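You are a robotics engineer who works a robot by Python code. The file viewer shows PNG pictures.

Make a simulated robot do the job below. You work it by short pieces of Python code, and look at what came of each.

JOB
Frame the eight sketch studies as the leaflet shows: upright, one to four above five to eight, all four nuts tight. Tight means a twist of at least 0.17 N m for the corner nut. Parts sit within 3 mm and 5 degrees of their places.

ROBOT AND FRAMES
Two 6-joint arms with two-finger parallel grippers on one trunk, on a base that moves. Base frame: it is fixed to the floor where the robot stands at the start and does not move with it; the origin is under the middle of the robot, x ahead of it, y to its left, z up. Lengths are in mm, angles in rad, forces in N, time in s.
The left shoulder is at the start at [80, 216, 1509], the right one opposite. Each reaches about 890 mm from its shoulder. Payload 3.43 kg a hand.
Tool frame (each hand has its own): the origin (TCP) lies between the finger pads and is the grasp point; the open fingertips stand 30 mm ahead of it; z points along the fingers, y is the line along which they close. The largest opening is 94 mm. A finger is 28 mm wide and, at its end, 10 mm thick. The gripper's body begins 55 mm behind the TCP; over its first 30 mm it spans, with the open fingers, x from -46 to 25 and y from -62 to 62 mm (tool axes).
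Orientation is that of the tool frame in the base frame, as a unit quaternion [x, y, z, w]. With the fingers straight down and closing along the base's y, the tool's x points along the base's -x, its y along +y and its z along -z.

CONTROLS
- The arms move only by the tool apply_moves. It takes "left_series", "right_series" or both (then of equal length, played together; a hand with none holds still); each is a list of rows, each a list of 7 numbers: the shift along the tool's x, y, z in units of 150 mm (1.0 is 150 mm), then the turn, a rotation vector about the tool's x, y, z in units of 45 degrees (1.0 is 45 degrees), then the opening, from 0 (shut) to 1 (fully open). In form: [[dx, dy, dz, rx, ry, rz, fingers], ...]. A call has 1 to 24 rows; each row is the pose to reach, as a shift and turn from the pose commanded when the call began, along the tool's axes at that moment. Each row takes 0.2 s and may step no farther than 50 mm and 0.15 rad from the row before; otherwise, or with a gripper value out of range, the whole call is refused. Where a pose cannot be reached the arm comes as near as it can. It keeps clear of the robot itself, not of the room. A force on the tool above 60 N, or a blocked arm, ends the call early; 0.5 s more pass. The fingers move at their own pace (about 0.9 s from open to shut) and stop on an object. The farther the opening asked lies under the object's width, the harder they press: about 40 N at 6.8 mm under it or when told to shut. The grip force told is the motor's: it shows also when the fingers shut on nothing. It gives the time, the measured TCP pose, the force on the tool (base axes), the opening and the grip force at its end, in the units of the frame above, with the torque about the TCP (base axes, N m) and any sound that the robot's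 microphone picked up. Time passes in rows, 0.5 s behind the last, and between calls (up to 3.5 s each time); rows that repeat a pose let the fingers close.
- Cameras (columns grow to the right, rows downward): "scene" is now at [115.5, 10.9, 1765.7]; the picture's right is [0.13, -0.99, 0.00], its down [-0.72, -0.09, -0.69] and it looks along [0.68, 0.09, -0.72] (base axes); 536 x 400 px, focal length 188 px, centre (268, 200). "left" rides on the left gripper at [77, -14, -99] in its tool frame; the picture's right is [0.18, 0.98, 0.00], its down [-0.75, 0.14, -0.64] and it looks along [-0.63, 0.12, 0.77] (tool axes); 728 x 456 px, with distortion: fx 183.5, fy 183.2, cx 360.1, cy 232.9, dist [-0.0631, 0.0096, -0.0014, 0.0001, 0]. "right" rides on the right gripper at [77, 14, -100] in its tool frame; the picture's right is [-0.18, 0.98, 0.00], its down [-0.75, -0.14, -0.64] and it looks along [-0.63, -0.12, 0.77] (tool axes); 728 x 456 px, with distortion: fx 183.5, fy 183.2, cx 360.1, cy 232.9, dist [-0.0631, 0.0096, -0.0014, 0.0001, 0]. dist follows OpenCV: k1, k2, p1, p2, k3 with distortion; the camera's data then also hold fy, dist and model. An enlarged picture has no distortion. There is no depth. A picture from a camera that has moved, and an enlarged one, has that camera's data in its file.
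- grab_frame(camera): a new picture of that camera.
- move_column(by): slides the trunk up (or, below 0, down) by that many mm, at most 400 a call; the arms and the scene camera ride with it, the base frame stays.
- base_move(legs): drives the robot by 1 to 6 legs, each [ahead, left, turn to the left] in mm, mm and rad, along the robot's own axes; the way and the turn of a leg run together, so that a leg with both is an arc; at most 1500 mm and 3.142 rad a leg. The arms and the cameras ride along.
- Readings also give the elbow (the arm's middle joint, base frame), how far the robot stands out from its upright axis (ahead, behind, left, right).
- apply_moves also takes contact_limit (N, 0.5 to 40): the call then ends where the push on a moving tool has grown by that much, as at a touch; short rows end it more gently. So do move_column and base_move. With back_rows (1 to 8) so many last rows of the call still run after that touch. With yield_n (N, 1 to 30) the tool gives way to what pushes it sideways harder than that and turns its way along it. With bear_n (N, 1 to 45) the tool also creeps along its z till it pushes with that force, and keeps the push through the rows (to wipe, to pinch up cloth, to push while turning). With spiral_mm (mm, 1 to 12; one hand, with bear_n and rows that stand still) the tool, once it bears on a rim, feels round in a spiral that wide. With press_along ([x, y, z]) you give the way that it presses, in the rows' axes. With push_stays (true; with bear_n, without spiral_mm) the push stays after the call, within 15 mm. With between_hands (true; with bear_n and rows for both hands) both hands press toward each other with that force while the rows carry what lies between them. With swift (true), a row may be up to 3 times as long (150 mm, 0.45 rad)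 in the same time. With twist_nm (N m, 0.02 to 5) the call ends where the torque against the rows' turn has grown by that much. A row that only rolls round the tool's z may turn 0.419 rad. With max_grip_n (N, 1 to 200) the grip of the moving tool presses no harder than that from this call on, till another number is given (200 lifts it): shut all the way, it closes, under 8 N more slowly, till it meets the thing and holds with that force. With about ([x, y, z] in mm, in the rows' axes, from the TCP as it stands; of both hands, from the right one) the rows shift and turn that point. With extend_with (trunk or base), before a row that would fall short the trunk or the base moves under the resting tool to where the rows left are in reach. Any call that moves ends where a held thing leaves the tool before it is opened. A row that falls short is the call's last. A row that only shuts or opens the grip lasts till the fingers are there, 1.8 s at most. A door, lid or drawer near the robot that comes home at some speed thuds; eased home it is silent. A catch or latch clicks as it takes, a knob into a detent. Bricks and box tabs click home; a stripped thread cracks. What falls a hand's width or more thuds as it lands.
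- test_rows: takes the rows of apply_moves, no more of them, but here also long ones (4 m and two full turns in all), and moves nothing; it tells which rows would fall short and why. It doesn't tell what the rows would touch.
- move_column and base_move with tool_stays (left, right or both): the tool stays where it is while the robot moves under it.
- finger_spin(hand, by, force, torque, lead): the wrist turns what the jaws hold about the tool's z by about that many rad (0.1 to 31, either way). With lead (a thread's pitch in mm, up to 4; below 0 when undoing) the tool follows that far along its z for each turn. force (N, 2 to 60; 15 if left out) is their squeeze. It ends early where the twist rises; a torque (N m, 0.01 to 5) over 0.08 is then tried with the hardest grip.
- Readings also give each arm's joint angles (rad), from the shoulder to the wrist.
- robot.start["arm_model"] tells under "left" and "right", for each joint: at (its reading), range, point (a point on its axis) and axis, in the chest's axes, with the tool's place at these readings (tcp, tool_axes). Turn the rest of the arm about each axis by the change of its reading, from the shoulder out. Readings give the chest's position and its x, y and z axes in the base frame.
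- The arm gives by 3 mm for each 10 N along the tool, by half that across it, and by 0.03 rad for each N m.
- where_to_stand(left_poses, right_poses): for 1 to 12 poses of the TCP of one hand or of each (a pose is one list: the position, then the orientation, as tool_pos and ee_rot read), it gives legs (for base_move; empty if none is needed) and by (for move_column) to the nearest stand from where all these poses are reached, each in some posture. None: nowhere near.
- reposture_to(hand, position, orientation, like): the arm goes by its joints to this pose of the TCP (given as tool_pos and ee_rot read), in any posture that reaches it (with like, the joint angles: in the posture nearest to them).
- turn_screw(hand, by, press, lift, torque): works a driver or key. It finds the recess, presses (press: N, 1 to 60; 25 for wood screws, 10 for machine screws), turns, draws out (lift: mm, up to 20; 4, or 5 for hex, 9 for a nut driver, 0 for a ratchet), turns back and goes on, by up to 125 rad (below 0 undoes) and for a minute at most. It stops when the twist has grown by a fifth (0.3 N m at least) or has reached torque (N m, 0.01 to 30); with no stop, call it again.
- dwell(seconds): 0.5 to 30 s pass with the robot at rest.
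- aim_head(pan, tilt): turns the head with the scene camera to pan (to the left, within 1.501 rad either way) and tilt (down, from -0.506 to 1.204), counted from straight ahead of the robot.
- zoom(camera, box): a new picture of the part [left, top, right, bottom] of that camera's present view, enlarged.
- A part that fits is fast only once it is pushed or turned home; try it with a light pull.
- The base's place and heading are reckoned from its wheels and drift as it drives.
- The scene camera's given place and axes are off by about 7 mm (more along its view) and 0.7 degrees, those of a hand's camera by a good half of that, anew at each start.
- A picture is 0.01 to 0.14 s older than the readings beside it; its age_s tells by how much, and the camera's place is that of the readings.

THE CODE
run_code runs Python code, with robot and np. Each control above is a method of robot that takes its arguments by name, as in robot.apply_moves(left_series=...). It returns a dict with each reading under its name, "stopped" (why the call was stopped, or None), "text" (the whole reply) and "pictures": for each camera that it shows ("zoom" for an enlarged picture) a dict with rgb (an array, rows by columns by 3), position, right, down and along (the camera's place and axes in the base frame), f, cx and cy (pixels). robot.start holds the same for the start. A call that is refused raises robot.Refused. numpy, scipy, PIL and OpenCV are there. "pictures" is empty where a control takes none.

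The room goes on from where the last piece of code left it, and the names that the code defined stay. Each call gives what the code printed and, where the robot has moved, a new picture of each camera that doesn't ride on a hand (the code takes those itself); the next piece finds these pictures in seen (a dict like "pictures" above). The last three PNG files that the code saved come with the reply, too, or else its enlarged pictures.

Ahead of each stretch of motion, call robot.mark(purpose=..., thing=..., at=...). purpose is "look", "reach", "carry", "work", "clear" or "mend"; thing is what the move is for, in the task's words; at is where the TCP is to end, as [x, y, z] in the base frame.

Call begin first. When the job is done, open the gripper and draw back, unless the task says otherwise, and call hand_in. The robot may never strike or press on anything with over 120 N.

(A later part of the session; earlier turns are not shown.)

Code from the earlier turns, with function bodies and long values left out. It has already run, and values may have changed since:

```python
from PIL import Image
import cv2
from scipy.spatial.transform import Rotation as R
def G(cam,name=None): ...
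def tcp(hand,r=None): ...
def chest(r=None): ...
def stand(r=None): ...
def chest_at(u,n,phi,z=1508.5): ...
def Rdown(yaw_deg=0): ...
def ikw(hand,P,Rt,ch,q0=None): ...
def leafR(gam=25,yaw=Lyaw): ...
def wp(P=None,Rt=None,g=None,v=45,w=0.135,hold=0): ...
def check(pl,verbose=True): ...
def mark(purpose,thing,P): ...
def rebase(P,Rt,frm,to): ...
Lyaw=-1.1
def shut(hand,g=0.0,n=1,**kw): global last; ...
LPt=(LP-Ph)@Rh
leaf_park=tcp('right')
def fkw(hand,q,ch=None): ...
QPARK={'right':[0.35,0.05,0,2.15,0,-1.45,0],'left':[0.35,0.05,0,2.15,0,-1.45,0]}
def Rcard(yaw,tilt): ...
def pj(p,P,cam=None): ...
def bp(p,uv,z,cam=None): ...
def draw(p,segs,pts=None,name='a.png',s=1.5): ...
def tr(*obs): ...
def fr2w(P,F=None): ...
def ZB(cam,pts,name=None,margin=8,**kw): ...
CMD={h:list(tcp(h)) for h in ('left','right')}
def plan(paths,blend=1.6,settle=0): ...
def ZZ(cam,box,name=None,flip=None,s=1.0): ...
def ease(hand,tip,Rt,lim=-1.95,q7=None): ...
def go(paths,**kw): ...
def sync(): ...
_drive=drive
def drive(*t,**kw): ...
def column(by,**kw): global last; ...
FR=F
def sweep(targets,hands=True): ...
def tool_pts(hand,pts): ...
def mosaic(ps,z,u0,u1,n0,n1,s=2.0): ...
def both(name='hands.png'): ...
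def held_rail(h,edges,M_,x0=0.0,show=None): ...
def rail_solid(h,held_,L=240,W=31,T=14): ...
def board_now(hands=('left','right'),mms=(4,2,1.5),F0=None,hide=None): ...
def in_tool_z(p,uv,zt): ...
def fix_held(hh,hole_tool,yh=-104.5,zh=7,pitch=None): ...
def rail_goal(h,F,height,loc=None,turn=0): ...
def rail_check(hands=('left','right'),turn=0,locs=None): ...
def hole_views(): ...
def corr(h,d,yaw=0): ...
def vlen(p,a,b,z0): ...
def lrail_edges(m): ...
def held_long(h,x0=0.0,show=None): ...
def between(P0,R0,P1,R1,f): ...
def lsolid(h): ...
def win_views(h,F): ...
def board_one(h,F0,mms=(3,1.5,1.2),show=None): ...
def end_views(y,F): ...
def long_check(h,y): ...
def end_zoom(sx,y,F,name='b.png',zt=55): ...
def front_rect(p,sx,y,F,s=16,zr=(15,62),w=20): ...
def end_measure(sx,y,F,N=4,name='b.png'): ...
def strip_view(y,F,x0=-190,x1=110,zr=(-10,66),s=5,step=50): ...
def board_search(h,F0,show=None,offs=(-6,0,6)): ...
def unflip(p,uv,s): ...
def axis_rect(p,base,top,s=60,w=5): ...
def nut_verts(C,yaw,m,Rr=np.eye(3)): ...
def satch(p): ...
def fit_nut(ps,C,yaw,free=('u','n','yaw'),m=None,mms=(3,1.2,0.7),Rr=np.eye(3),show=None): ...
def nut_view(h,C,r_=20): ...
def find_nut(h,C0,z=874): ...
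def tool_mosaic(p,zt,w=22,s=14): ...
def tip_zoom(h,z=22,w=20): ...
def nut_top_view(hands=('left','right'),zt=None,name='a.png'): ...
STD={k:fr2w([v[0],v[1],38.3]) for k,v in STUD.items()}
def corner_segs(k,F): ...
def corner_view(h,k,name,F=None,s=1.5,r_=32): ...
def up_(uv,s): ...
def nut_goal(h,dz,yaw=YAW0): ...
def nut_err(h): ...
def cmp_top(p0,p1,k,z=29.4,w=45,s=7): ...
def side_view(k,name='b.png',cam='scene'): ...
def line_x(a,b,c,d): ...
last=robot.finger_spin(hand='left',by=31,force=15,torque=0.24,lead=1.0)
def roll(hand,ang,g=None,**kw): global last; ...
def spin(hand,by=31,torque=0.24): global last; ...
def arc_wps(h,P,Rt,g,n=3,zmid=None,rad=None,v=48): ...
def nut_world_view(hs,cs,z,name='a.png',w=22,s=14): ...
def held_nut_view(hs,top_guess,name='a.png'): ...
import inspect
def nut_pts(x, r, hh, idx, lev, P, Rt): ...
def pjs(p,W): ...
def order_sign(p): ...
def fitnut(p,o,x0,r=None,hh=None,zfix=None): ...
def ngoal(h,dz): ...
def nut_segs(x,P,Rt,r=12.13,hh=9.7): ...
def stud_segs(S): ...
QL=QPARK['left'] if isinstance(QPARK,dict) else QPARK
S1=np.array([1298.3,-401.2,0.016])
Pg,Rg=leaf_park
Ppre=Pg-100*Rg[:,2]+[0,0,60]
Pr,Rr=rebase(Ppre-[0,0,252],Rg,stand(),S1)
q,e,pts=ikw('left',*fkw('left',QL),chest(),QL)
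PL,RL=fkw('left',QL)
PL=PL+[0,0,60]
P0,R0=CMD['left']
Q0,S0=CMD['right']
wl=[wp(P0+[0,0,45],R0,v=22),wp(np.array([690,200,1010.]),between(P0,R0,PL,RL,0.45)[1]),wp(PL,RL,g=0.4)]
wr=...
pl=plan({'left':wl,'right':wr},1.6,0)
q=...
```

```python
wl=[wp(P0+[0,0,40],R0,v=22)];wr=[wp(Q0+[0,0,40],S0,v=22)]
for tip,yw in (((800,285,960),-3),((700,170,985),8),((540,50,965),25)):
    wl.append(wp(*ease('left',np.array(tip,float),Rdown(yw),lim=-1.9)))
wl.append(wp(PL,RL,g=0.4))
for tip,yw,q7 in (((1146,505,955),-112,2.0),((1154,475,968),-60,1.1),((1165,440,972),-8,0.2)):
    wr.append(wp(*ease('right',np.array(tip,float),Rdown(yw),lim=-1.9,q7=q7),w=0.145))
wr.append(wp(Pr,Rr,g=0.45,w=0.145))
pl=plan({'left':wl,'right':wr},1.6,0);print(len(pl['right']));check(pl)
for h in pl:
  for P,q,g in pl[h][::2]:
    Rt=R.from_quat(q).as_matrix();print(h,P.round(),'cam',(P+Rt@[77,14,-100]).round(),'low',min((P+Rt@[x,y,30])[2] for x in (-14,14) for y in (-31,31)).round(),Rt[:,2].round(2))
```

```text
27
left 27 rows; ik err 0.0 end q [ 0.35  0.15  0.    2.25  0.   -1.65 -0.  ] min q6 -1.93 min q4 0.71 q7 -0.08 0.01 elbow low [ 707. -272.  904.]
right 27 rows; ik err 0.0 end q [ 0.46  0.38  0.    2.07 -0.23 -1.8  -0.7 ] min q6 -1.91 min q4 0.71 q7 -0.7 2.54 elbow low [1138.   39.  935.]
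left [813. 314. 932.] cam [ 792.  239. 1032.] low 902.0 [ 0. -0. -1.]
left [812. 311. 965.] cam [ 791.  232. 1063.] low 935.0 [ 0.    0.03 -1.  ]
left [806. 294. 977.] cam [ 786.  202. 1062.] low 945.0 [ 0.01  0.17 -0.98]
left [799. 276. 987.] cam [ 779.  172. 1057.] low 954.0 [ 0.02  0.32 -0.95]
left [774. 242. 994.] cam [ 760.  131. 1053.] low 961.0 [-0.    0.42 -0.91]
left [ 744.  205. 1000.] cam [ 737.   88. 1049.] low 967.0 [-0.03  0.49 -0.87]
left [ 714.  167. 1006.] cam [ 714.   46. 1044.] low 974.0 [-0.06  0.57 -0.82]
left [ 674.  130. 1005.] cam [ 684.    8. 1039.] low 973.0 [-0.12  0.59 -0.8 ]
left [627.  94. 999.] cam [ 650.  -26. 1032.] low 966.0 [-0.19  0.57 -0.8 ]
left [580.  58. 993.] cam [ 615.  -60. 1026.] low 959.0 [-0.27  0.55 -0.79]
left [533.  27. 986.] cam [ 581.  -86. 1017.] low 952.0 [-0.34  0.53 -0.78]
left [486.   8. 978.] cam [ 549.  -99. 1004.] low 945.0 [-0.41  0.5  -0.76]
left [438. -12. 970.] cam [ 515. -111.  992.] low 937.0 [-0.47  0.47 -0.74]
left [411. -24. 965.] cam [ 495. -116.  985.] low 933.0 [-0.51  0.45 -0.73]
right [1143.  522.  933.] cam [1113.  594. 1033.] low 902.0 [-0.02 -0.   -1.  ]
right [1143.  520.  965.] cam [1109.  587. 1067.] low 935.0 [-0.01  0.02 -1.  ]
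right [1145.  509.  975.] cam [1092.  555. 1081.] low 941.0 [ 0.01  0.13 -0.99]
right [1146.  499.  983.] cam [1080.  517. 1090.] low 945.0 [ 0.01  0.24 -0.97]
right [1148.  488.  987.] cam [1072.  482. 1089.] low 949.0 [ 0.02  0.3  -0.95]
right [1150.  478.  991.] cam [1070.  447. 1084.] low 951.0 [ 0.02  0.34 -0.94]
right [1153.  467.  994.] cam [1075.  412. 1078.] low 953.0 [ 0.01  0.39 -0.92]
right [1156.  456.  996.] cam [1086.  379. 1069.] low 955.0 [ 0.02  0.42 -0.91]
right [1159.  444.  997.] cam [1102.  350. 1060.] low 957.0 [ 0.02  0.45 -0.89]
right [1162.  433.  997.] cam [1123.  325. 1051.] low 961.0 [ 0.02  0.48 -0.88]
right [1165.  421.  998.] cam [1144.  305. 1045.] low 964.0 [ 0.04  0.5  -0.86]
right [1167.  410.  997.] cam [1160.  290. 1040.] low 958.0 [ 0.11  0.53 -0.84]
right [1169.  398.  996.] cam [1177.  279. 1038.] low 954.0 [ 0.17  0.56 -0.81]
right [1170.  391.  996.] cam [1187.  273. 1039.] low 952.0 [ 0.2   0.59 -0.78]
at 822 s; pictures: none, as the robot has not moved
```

```python
for dz in (30,60,90):
    q,e,pts=ikw('right',Pr+[0,0,dz],Rr,chest(),[0,0.5,0,1.5,0,-1.5,0]);print(dz,q.round(2),round(e,2),pts[3].round(),pts[5].round())
Pr2=Pr+[0,10,55]
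wr=[wp(Q0+[0,0,40],S0,v=22)]
for tip,yw,q7 in (((1146,505,960),-112,2.0),((1154,478,990),-60,1.1),((1165,450,1010),-8,0.2)):
    wr.append(wp(*ease('right',np.array(tip,float),Rdown(yw),lim=-1.9,q7=q7),w=0.148))
wr.append(wp(Pr2,Rr,g=0.45,w=0.148))
pl=plan({'left':wl,'right':wr},1.6,0);print(len(pl['right']));print(check(pl))
q=last['right_joint angles'];mx=[]
for P,qq,g in pl['right']:
    q,e,pts=ikw('right',P,R.from_quat(qq).as_matrix(),chest(),q);mx.append(pts[5])
print(np.array(mx)[::3].round())
```

```text
30 [ 0.46  0.44  0.    2.09 -0.23 -1.89 -0.72] 0.0 [1137.   59.  947.] [1129.  270. 1186.]
60 [ 0.46  0.51  0.    2.11 -0.24 -1.97 -0.74] 0.0 [1137.   80.  960.] [1129.  270. 1216.]
90 [ 0.46  0.58  0.    2.11 -0.25 -2.01 -0.76] 10.57 [1136.  100.  976.] [1129.  270. 1246.]
26
left 26 rows; ik err 0.0 end q [ 0.35  0.15  0.    2.25  0.   -1.65 -0.  ] min q6 -1.93 min q4 0.71 q7 -0.09 0.01 elbow low [ 707. -271.  904.]
right 26 rows; ik err 0.0 end q [ 0.46  0.52  0.    2.07 -0.24 -1.94 -0.73] min q6 -1.94 min q4 0.71 q7 -0.73 2.54 elbow low [1137.   81.  961.]
True
[[1147.  523. 1138.]
 [1143.  497. 1177.]
 [1145.  442. 1186.]
 [1144.  406. 1192.]
 [1151.  372. 1197.]
 [1153.  346. 1200.]
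 [1158.  320. 1202.]
 [1146.  303. 1209.]
 [1131.  283. 1211.]]
at 822 s; pictures: none, as the robot has not moved
```

```python
mark('clear','corner nuts: let go and draw back',Pr2)
go({'left':wl,'right':wr},blend=1.6)
sweep([(1298,-401,1)])
```

```text
left P [412.1 -22.8 966. ] z [-0.509  0.454 -0.731] x [ 0.551 -0.481 -0.682] F [ 0.1 -0.3 -0.5] T [ 0.   -0.02 -0.02] gap 37.6 grip 0.0
right P [1170.2  400.8 1049.9] z [ 0.197  0.589 -0.784] x [ 0.613 -0.698 -0.37 ] F [1.  0.  0.3] T [ 0.01 -0.03 -0.02] gap 41.4 grip 0.1
  t 828.5 stand [ 993.455 -303.52     0.502] chest z 1257.7 ['stops so far: 1'] 
  resid left [1.5 0.8 1.2] [ 0.005 -0.004 -0.001] 26 rows
  resid right [ 0.6 -0.7 -1. ] [-0.002  0.    -0.001] 26 rows
leg [-174.05 -271.99   -0.48]
   [1034. -307.] 25 bench 5 wall 630 umin 654 nmin -713 {'left': [469.0, 7.0, 965.0], 'right': [1252.0, 385.0, 1051.0]}
   [1073. -314.] 22 bench 17 wall 642 umin 697 nmin -713 {'left': [529.0, 35.0, 965.0], 'right': [1334.0, 364.0, 1051.0]}
   [1113. -323.] 18 bench 32 wall 657 umin 740 nmin -714 {'left': [591.0, 58.0, 965.0], 'right': [1414.0, 339.0, 1051.0]}
   [1152. -334.] 15 bench 51 wall 676 umin 784 nmin -717 {'left': [654.0, 78.0, 965.0], 'right': [1492.0, 308.0, 1051.0]}
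   [1190. -347.] 11 bench 73 wall 698 umin 825 nmin -734 {'left': [717.0, 94.0, 965.0], 'right': [1568.0, 273.0, 1051.0]}
   [1227. -363.] 8 bench 98 wall 723 umin 864 nmin -754 {'left': [782.0, 106.0, 965.0], 'right': [1642.0, 233.0, 1051.0]}
   [1263. -381.] 4 bench 126 wall 751 umin 904 nmin -775 {'left': [847.0, 114.0, 965.0], 'right': [1713.0, 189.0, 1051.0]}
   [1298. -401.] 1 bench 158 wall 783 umin 944 nmin -796 {'left': [913.0, 118.0, 965.0], 'right': [1782.0, 141.0, 1051.0]}
at 828 s; pictures: scene
```

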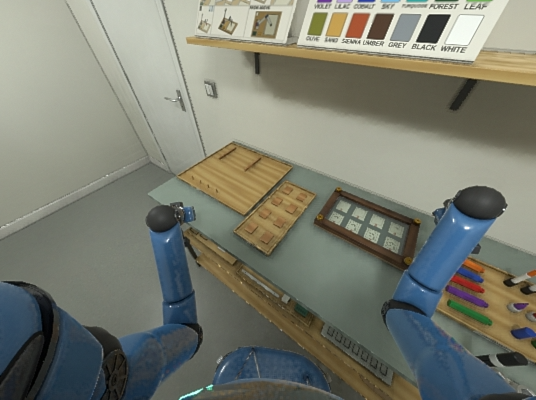

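```python
mark('reach','leaflet, to put it back',leaf_park[0])
column(251)
p=ZB('scene',[fr2w([x,y,20],FR) for x in (-190,190) for y in (-130,130)],margin=4)
Image.fromarray(mosaic([p],FR['zf']+12,FR['u']-210,FR['u']+210,FR['n']-150,FR['n']+150,3)).save('a.png')
Image.fromarray(p['rgb']).save('b.png')
```

```text
left P [ 411.   -24.1 1213.9] z [-0.509  0.454 -0.731] x [ 0.551 -0.481 -0.682] F [ 0.5 -0.1 -0.5] T [-0.02  0.02 -0.02] gap 37.6 grip 0.0
right P [1168.7  402.3 1301.2] z [ 0.193  0.59  -0.784] x [ 0.612 -0.697 -0.373] F [-0.7  0.4  0. ] T [0.   0.   0.01] gap 41.4 grip 0.0
  t 832.1 stand [ 993.455 -303.52     0.502] chest z 1506.9 ['stops so far: 1']
at 832 s; pictures: scene, a.png, b.png
```

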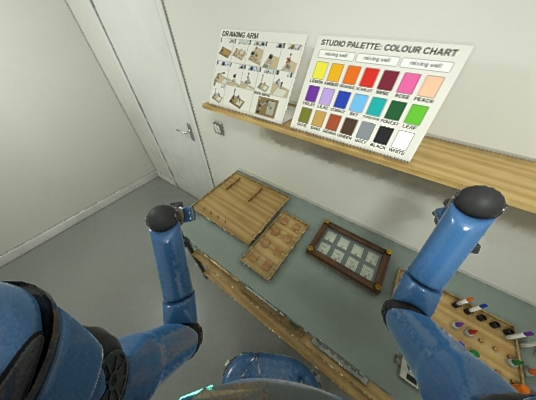

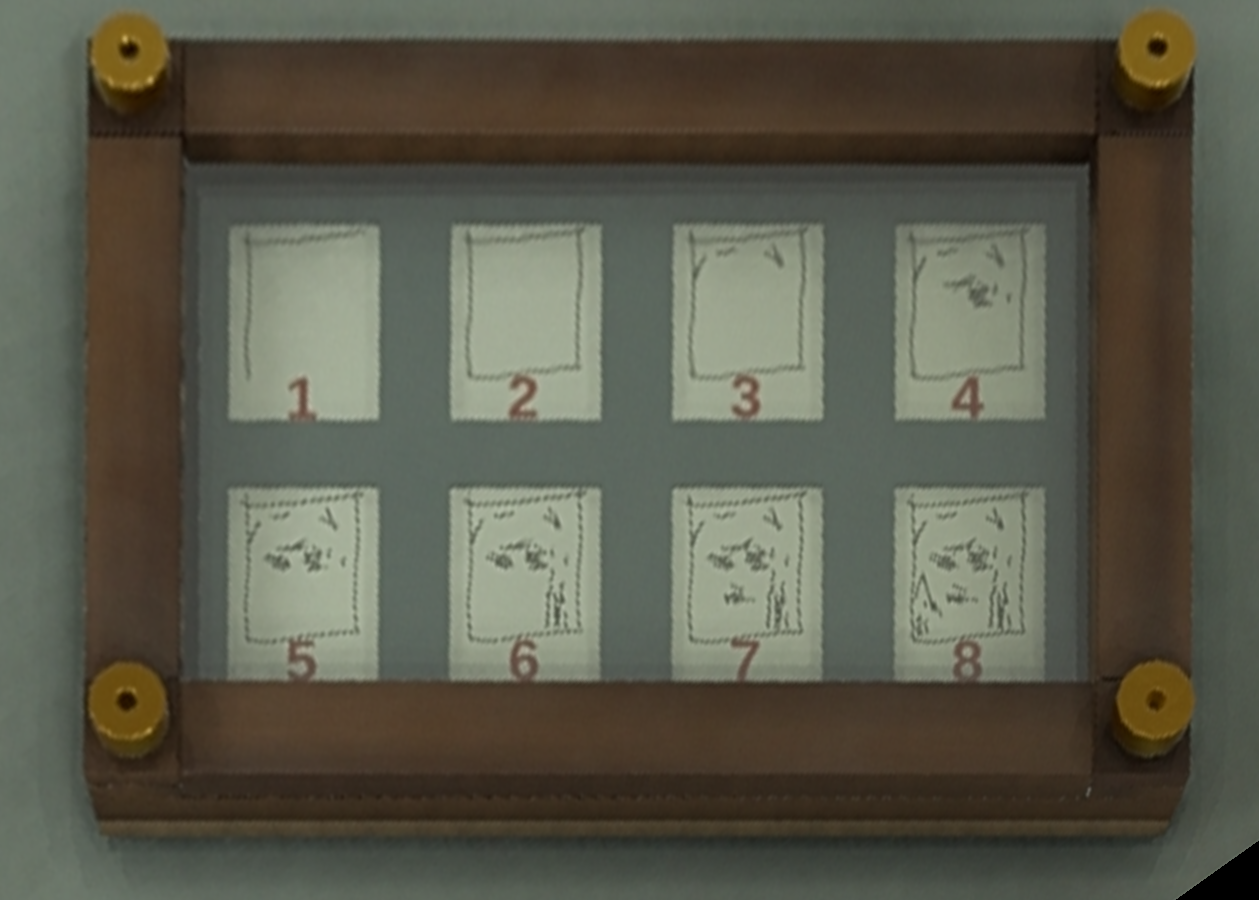

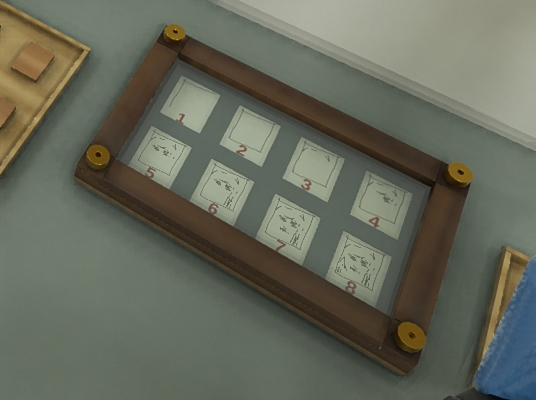

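```python
drive((1298,-401,1))
mark('look','leaflet',CMD['right'][0])
last=robot.aim_head(pan=-0.6,tilt=0.75)
sp=G('scene') if 'G' in globals() else None
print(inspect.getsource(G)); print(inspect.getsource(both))
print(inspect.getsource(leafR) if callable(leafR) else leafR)
```

```text
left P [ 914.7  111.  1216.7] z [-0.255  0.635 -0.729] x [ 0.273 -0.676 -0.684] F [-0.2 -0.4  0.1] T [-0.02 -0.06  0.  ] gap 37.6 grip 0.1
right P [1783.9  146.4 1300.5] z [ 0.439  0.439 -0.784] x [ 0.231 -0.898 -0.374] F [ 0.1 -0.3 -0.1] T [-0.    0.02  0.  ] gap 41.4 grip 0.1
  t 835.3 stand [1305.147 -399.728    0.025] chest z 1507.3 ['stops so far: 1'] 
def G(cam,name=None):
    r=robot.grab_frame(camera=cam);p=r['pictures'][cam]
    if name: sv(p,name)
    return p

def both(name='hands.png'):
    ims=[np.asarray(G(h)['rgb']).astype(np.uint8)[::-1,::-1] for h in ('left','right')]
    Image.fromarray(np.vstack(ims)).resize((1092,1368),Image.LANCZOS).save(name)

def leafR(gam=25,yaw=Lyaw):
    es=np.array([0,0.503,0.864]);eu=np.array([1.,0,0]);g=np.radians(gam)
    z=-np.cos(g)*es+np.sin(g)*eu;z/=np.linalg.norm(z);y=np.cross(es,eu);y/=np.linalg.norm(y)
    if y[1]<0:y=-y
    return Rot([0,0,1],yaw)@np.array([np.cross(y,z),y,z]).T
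at 837 s; pictures: scene
```

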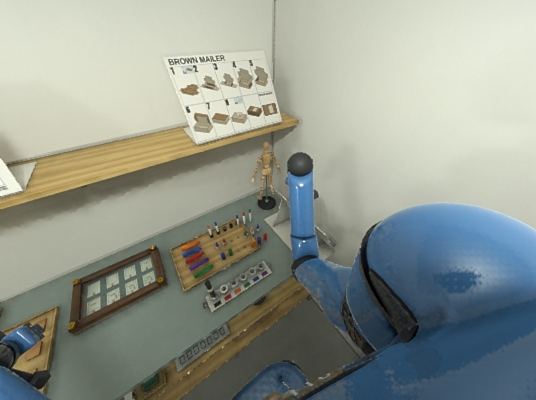

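```python
pr=G('right');Image.fromarray(cv2.resize(pr['rgb'][::-1,::-1],None,fx=2,fy=2,interpolation=cv2.INTER_CUBIC)).save('a.png')
ps_=ZZ('scene',[230,130,380,280],'b.png',s=1.6)
print(Lyaw)
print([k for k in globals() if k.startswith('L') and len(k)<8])
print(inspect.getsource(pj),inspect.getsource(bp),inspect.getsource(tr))
```

```text
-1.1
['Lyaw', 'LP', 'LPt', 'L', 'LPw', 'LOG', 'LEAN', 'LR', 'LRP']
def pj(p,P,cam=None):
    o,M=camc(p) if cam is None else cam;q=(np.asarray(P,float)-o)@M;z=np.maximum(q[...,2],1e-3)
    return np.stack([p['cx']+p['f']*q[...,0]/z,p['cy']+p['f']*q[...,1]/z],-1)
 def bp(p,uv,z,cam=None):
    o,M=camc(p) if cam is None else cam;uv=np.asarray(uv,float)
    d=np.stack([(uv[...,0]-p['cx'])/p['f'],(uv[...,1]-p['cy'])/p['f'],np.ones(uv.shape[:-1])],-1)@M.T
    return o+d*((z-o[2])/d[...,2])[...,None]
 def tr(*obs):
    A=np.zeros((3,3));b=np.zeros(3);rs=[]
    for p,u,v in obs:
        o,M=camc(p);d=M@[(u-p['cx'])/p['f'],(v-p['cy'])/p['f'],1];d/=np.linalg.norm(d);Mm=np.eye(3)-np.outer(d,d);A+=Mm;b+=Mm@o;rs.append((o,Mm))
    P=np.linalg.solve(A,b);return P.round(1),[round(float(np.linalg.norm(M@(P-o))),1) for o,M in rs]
at 837 s; pictures: a.png, b.png
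```

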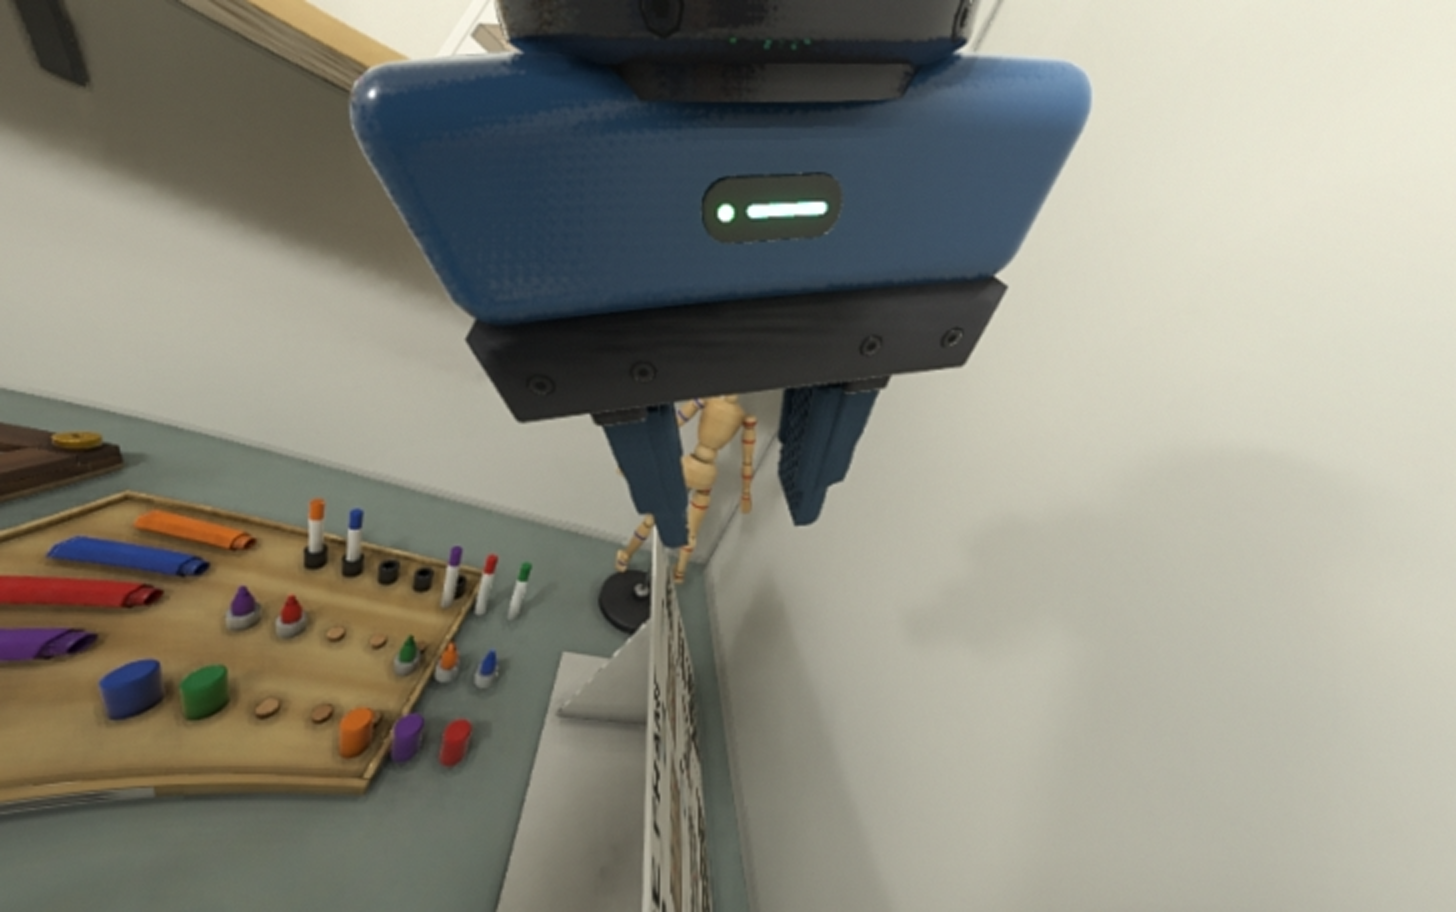

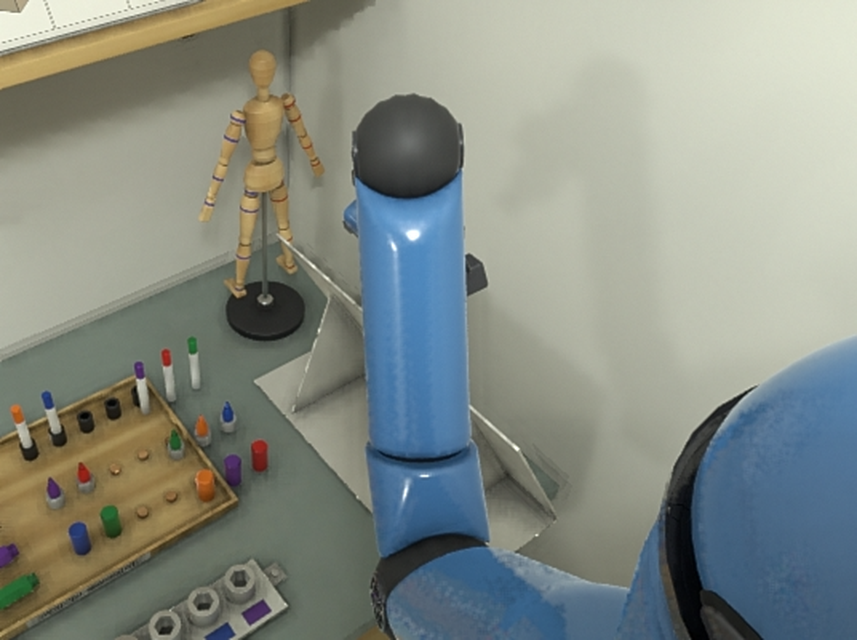

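```python
pe=ZB('right',[[u,n,z] for u in (1790,1860) for n in (100,400) for z in (1090,1120)],margin=4)
Image.fromarray(cv2.resize(pe['rgb'],None,fx=2,fy=2,interpolation=cv2.INTER_CUBIC)).save('a.png')
st=robot.start['pictures']['scene']
Image.fromarray(cv2.resize(st['rgb'],None,fx=2.5,fy=2.5,interpolation=cv2.INTER_CUBIC)).save('b.png')
for k in ('LP','LPt','L','LPw'):
    v=globals()[k];print(k,type(v),v if not isinstance(v,dict) else list(v.keys()))
print(Rg.T@(tcp('right')[0]-Pg))
```

```text
.562    1.647  -24.997]
 [  69.109    0.33    33.377]
 [ 167.982    2.119  250.573]
 [ 130.501  168.736  162.836]
 [  26.257    1.887  -17.576]
 [  52.803    0.57    40.798]
 [ 151.676    2.359  257.994]
 [ 114.195  168.976  170.257]
 [   9.951    2.127  -10.155]
 [  36.498    0.81    48.219]
 [ 135.37     2.598  265.415]
 [  97.889  169.216  177.678]
 [  -6.355    2.366   -2.734]
 [  20.192    1.049   55.64 ]
 [ 119.064    2.838  272.836]
 [  81.583  169.455  185.098]
 [ -22.661    2.606    4.687]
 [   3.886    1.289   63.061]
 [ 102.759    3.077  280.256]
 [  65.277  169.695  192.519]
 [ -38.967    2.845   12.107]
 [ -12.42     1.528   70.482]
 [  86.453    3.317  287.677]
 [  48.972  169.934  199.94 ]
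 [ -55.273    3.085   19.528]
 [ -28.726    1.768   77.902]
 [  70.147    3.557  295.098]
 [  32.666  170.174  207.361]
 [ -71.578    3.325   26.949]
 [ -45.032    2.008   85.323]
 [  53.841    3.796  302.519]
 [  16.36   170.414  214.782]
 [ -87.884    3.564   34.37 ]
 [ -61.338    2.247   92.744]
 [  37.535    4.036  309.94 ]
 [   0.054  170.653  222.203]
 [-104.19     3.804   41.791]
 [ -77.643    2.487  100.165]
 [  21.229    4.275  317.361]
 [ -16.252  170.893  229.623]
 [-120.496    4.043   49.212]
 [ -93.949    2.726  107.586]
 [   4.923    4.515  324.781]
 [ -32.558  171.132  237.044]
 [-136.802    4.283   56.632]
 [-110.255    2.966  115.007]
 [ -11.382    4.755  332.202]
 [ -48.864  171.372  244.465]
 [-153.108    4.523   64.053]
 [-126.561    3.206  122.427]
 [ -27.688    4.994  339.623]
 [ -65.169  171.612  251.886]
 [-169.414    4.762   71.474]
 [-142.867    3.445  129.848]
 [ -43.994    5.234  347.044]
 [ -81.475  171.851  259.307]
 [-185.719    5.002   78.895]
 [-159.173    3.685  137.269]
 [ -60.3      5.473  354.465]
 [ -97.781  172.091  266.728]
 [-202.025    5.241   86.316]
 [-175.478    3.924  144.69 ]
 [ -76.606    5.713  361.886]
 [-114.087  172.33   274.148]]
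L <class 'numpy.ndarray'> [[ 880.561   63.533 1310.   ]
 [ 913.552   64.309 1255.   ]
 [1030.519   67.061 1047.   ]
 [ 838.573   62.545 1047.   ]
 [ 880.14    81.445 1310.   ]
 [ 913.13    82.221 1255.   ]
 [1030.098   84.973 1047.   ]
 [ 838.151   80.457 1047.   ]
 [ 879.718   99.357 1310.   ]
 [ 912.709  100.133 1255.   ]
 [1029.677  102.885 1047.   ]
 [ 837.73    98.369 1047.   ]
 [ 879.297  117.268 1310.   ]
 [ 912.288  118.045 1255.   ]
 [1029.255  120.796 1047.   ]
 [ 837.308  116.281 1047.   ]
 [ 878.875  135.18  1310.   ]
 [ 911.866  135.956 1255.   ]
 [1028.834  138.708 1047.   ]
 [ 836.887  134.192 1047.   ]
 [ 878.454  153.092 1310.   ]
 [ 911.445  153.868 1255.   ]
 [1028.412  156.62  1047.   ]
 [ 836.466  152.104 1047.   ]
 [ 878.033  171.004 1310.   ]
 [ 911.023  171.78  1255.   ]
 [1027.991  174.532 1047.   ]
 [ 836.044  170.016 1047.   ]
 [ 877.611  188.915 1310.   ]
 [ 910.602  189.691 1255.   ]
 [1027.57   192.443 1047.   ]
 [ 835.623  187.927 1047.   ]
 [ 877.19   206.827 1310.   ]
 [ 910.181  207.603 1255.   ]
 [1027.148  210.355 1047.   ]
 [ 835.201  205.839 1047.   ]
 [ 876.768  224.739 1310.   ]
 [ 909.759  225.515 1255.   ]
 [1026.727  228.267 1047.   ]
 [ 834.78   223.751 1047.   ]
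 [ 876.347  242.65  1310.   ]
 [ 909.338  243.427 1255.   ]
 [1026.305  246.178 1047.   ]
 [ 834.359  241.663 1047.   ]
 [ 875.926  260.562 1310.   ]
 [ 908.916  261.338 1255.   ]
 [1025.884  264.09  1047.   ]
 [ 833.937  259.574 1047.   ]
 [ 875.504  278.474 1310.   ]
 [ 908.495  279.25  1255.   ]
 [1025.463  282.002 1047.   ]
 [ 833.516  277.486 1047.   ]
 [ 875.083  296.386 1310.   ]
 [ 908.074  297.162 1255.   ]
 [1025.041  299.914 1047.   ]
 [ 833.094  295.398 1047.   ]
 [ 874.661  314.297 1310.   ]
 [ 907.652  315.073 1255.   ]
 [1024.62   317.825 1047.   ]
 [ 832.673  313.309 1047.   ]
 [ 874.24   332.209 1310.   ]
 [ 907.231  332.985 1255.   ]
 [1024.198  335.737 1047.   ]
 [ 832.252  331.221 1047.   ]
 [ 873.819  350.121 1310.   ]
 [ 906.809  350.897 1255.   ]
 [1023.777  353.649 1047.   ]
 [ 831.83   349.133 1047.   ]
 [ 873.397  368.032 1310.   ]
 [ 906.388  368.809 1255.   ]
 [1023.356  371.56  1047.   ]
 [ 831.409  367.045 1047.   ]
 [ 872.976  385.944 1310.   ]
 [ 905.967  386.72  1255.   ]
 [1022.934  389.472 1047.   ]
 [ 830.987  384.956 1047.   ]
 [ 872.554  403.856 1310.   ]
 [ 905.545  404.632 1255.   ]
 [1022.513  407.384 1047.   ]
 [ 830.566  402.868 1047.   ]
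 [ 872.133  421.768 1310.   ]
 [ 905.124  422.544 1255.   ]
 [1022.091  425.296 1047.   ]
 [ 830.145  420.78  1047.   ]
 [ 871.712  439.679 1310.   ]
 [ 904.702  440.455 1255.   ]
 [1021.67   443.207 1047.   ]
 [ 829.723  438.691 1047.   ]
 [ 871.29   457.591 1310.   ]
 [ 904.281  458.367 1255.   ]
 [1021.249  461.119 1047.   ]
 [ 829.302  456.603 1047.   ]
 [ 870.869  475.503 1310.   ]
 [ 903.86   476.279 1255.   ]
 [1020.827  479.031 1047.   ]
 [ 828.88   474.515 1047.   ]
 [ 870.447  493.414 1310.   ]
 [ 903.438  494.191 1255.   ]
 [1020.406  496.942 1047.   ]
 [ 828.459  492.427 1047.   ]]
LPw <class 'numpy.ndarray'> [[1823.703  -36.109 1111.345]
 [1856.846  -34.941 1056.443]
 [1974.39   -30.703  848.793]
 [1782.442  -35.133  848.23 ]
 [1823.289  -18.198 1111.476]
 [1856.433  -17.03  1056.575]
 [1973.976  -12.792  848.925]
 [1782.028  -17.222  848.361]
 [1822.876   -0.287 1111.607]
 [1856.019    0.882 1056.706]
 [1973.563    5.12   849.056]
 [1781.615    0.69   848.492]
 [1822.462   17.625 1111.739]
 [1855.605   18.793 1056.837]
 [1973.149   23.031  849.187]
 [1781.201   18.601  848.624]
 [1822.048   35.536 1111.87 ]
 [1855.191   36.704 1056.969]
 [1972.735   40.942  849.319]
 [1780.787   36.513  848.755]
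 [1821.634   53.448 1112.001]
 [1854.778   54.616 1057.1  ]
 [1972.321   58.854  849.45 ]
 [1780.373   54.424  848.886]
 [1821.221   71.359 1112.133]
 [1854.364   72.527 1057.231]
 [1971.908   76.765  849.581]
 [1779.96    72.335  849.018]
 [1820.807   89.27  1112.264]
 [1853.95    90.439 1057.363]
 [1971.494   94.677  849.713]
 [1779.546   90.247  849.149]
 [1820.393  107.182 1112.396]
 [1853.536  108.35  1057.494]
 [1971.08   112.588  849.844]
 [1779.132  108.158  849.28 ]
 [1819.979  125.093 1112.527]
 [1853.123  126.261 1057.625]
 [1970.666  130.499  849.976]
 [1778.718  126.07   849.412]
 [1819.566  143.005 1112.658]
 [1852.709  144.173 1057.757]
 [1970.253  148.411  850.107]
 [1778.305  143.981  849.543]
 [1819.152  160.916 1112.79 ]
 [1852.295  162.084 1057.888]
 [1969.839  166.322  850.238]
 [1777.891  161.892  849.674]
 [1818.738  178.828 1112.921]
 [1851.881  179.996 1058.02 ]
 [1969.425  184.234  850.37 ]
 [1777.477  179.804  849.806]
 [1818.324  196.739 1113.052]
 [1851.468  197.907 1058.151]
 [1969.011  202.145  850.501]
 [1777.063  197.715  849.937]
 [1817.911  214.65  1113.184]
 [1851.054  215.819 1058.282]
 [1968.598  220.056  850.632]
 [1776.65   215.627  850.068]
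 [1817.497  232.562 1113.315]
 [1850.64   233.73  1058.414]
 [1968.184  237.968  850.764]
 [1776.236  233.538  850.2  ]
 [1817.083  250.473 1113.446]
 [1850.226  251.641 1058.545]
 [1967.77   255.879  850.895]
 [1775.822  251.449  850.331]
 [1816.669  268.385 1113.578]
 [1849.813  269.553 1058.676]
 [1967.356  273.791  851.026]
 [1775.408  269.361  850.462]
 [1816.256  286.296 1113.709]
 [1849.399  287.464 1058.808]
 [1966.943  291.702  851.158]
 [1774.995  287.272  850.594]
 [1815.842  304.207 1113.84 ]
 [1848.985  305.376 1058.939]
 [1966.529  309.613  851.289]
 [1774.581  305.184  850.725]
 [1815.428  322.119 1113.972]
 [1848.571  323.287 1059.07 ]
 [1966.115  327.525  851.42 ]
 [1774.167  323.095  850.857]
 [1815.014  340.03  1114.103]
 [1848.158  341.198 1059.202]
 [1965.701  345.436  851.552]
 [1773.753  341.006  850.988]
 [1814.601  357.942 1114.234]
 [1847.744  359.11  1059.333]
 [1965.288  363.348  851.683]
 [1773.34   358.918  851.119]
 [1814.187  375.853 1114.366]
 [1847.33   377.021 1059.464]
 [1964.874  381.259  851.814]
 [1772.926  376.829  851.251]
 [1813.773  393.764 1114.497]
 [1846.916  394.933 1059.596]
 [1964.46   399.17   851.946]
 [1772.512  394.741  851.382]]
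[ -56.469  -58.968 -180.744]
at 837 s; pictures: a.png, b.png
```

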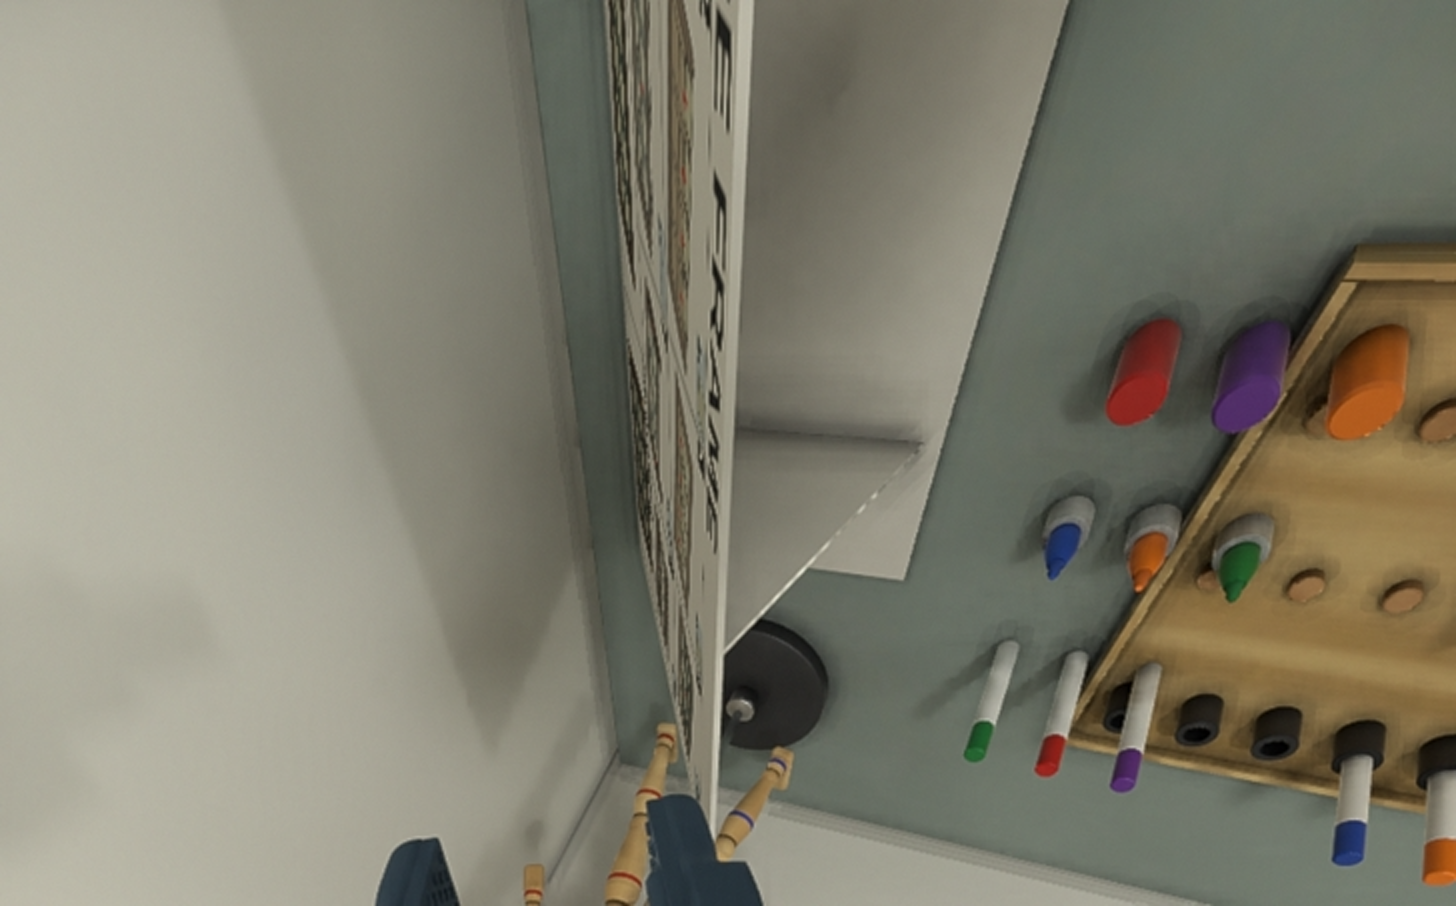

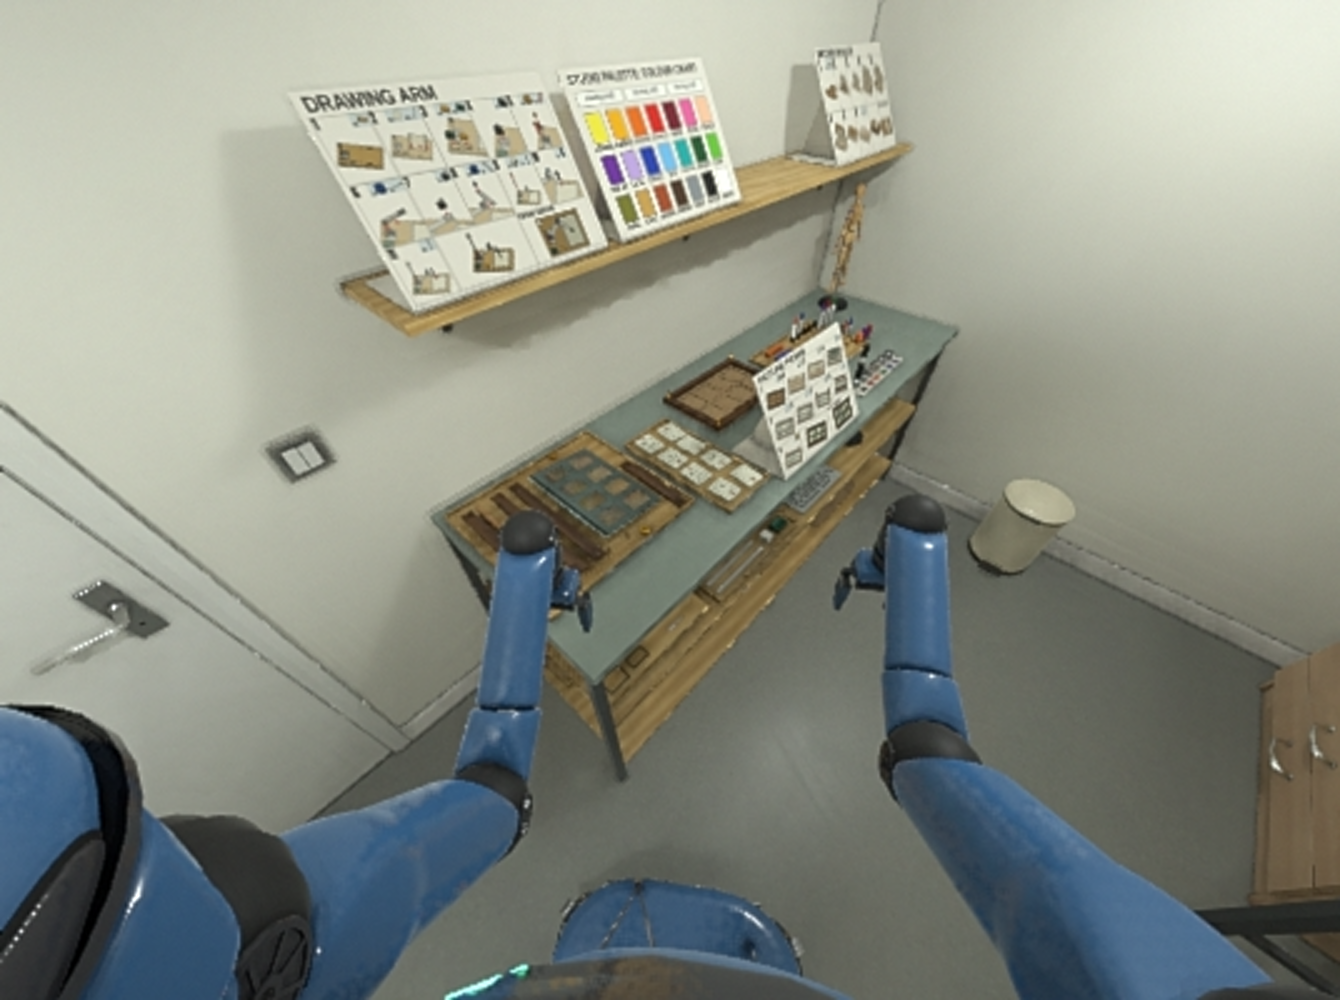

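```python
for z in (1112,1116):
    print(z,[bp(pe,up_(q,2),z).round(1).tolist() for q in ((746,5),(731,400),(714,760))])
for z in (853,857,861):
    print(z,'foot',[bp(pe,up_(q,2),z).round(1).tolist() for q in ((1068,3),(905,579))])
print('scene far top',bp(ps_,up_((277,236),1.6),1111).round(1),'near top',bp(ps_,up_((519,451),1.6),1111).round(1),'foot',bp(ps_,up_((256,381),1.6),852).round(1))
print('tri foot',tr((pe,*up_((905,579),2)),(ps_,*up_((256,381),1.6))))
# frame nuts seen by the scene camera, for the drift of the base
sp=ZB('scene',[fr2w([x,y,20],FR) for x in (-200,200) for y in (-140,140)],margin=4)
draw(sp,[(STD[k]+[0,0,5],STD[k]+[0,0,-9]) for k in STD],name='a.png',s=2)
# things beside the marker tray, now and in the start picture
T_=[tr((pe,*up_(a,2)),(ps_,*up_(b,1.6))) for a,b in (((1140,397),(260,445)),((978,755),(193,340)))];print(T_)
```

```text
1112 [[1814.6, 88.1, 1112.0], [1812.8, 158.3, 1112.0], [1810.7, 308.0, 1112.0]]
1116 [[1813.3, 87.1, 1116.0], [1811.6, 156.1, 1116.0], [1809.5, 303.3, 1116.0]]
853 foot [[1769.8, 157.0, 853.0], [1764.5, 395.2, 853.0]]
857 foot [[1769.6, 155.9, 857.0], [1764.3, 392.2, 857.0]]
861 foot [[1769.3, 154.9, 861.0], [1764.1, 389.3, 861.0]]
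scene far top [1809.5  398.5 1111. ] near top [1822.3  -20.5 1111. ] foot [1770.   393.9  852. ]
tri foot (array([1763.8,  384.6,  865.9]), [0.8, 0.8])
[(array([1688.2,  253.5,  910.4]), [0.5, 0.5]), (array([1685. ,  420.8,  965.2]), [0.5, 0.5])]
at 837 s; pictures: a.png
```

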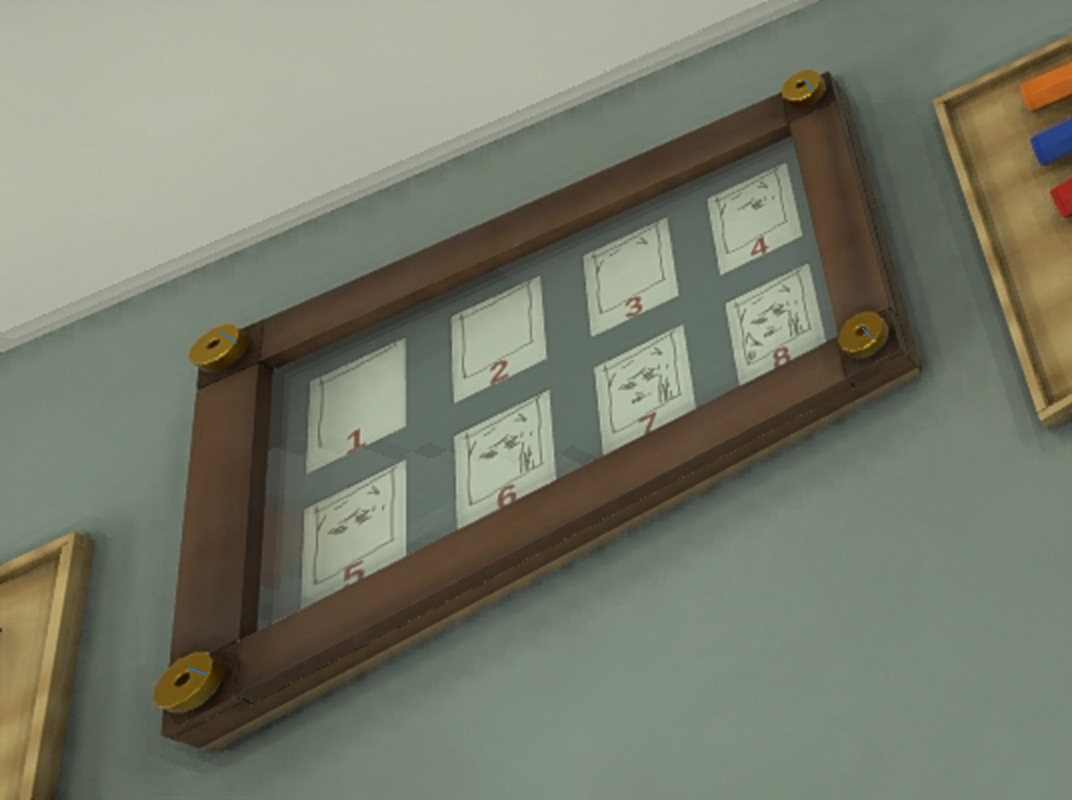

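```python
sync()
Pg2=Pg+[-6.6,-1,0]
mark('reach','leaflet, to put it back',Pg2)
go({'right':[wp(Pg2-105*Rg[:,2],Rg,g=0.4,v=40),wp(Pg2-50*Rg[:,2],Rg,g=0.36,v=25)]},blend=1.8,settle=1)
pe2=ZB('right',tool_pts('right',[[x,y,z] for x in (-60,60) for y in (-40,40) for z in (20,90)]),margin=2)
P,Rt=pe2['tool']
segs=[(Pg2+Rg@a,Pg2+Rg@b) for a,b in zip(LPt[0:-4:4],LPt[4::4])]
draw(pe2,segs,name='a.png',s=1.5)
```

```text
right P [1793.9  152.1 1148.8] z [ 0.449  0.435 -0.781] x [ 0.223 -0.9   -0.373] F [0.6 0.4 0.4] T [ 0.01 -0.03 -0.02] gap 33.2 grip 0.0
  t 839.4 stand [1305.011 -399.692    0.027] chest z 1507.8 ['stops so far: 1'] 
  resid right [-0.4  0.3  0.1] [ 0.002 -0.002  0.006] 8 rows
at 839 s; pictures: scene, a.png
```

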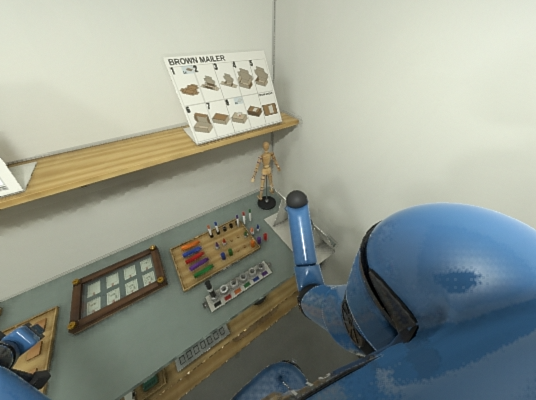

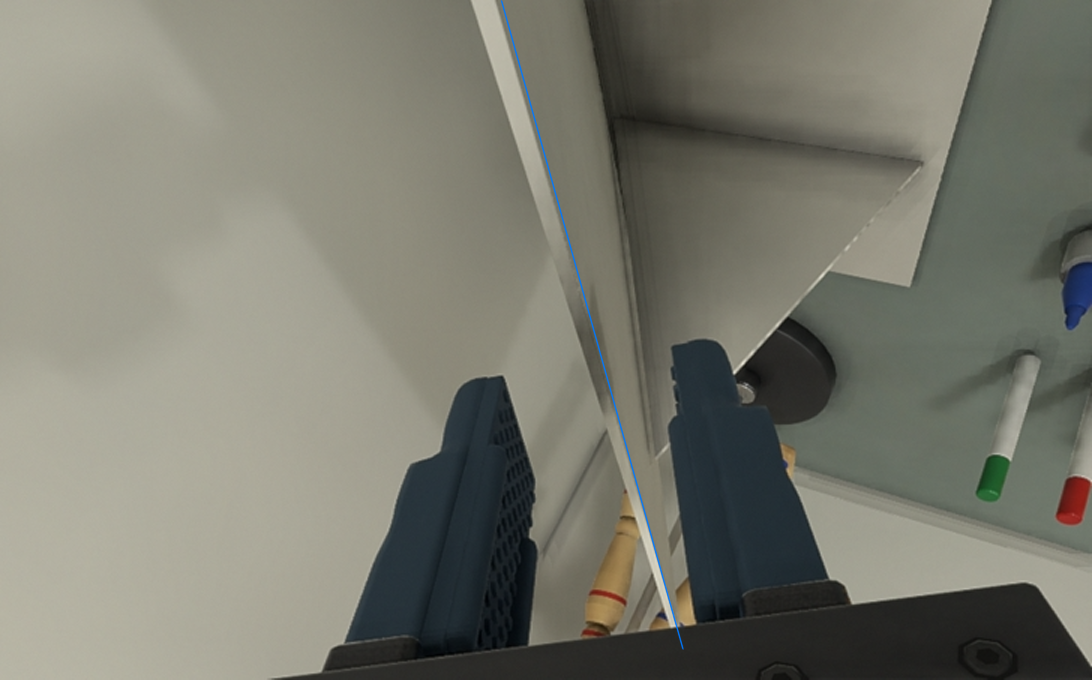

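```python
go({'right':[wp(Pg2,Rg,g=0.25,v=15)]},blend=1.5)
shut('right',0.0)
pg=G('right');Image.fromarray(cv2.resize(pg['rgb'][::-1,::-1],None,fx=1.5,fy=1.5,interpolation=cv2.INTER_CUBIC)).save('a.png')
```

```text
right P [1817.7  173.4 1108.5] z [ 0.451  0.429 -0.783] x [ 0.216 -0.903 -0.371] F [1.1 0.7 0.6] T [-0.01 -0.    0.01] gap 24.3 grip 0.1
  t 840.8 stand [1305.011 -399.692    0.027] chest z 1507.8 ['stops so far: 1'] 
  resid right [ 0.9  0.2 -1.1] [-0.    -0.    -0.002] 5 rows
right P [1817.4  173.2 1110.2] z [ 0.45   0.428 -0.784] x [ 0.214 -0.904 -0.37 ] F [-0.1 -0.1 -0.2] T [-0.13  0.05  0.03] gap 7.1 grip 40.3
  t 842.3 stand [1305.011 -399.692    0.027] chest z 1507.8 ['stops so far: 1']
at 842 s; pictures: scene, a.png
```

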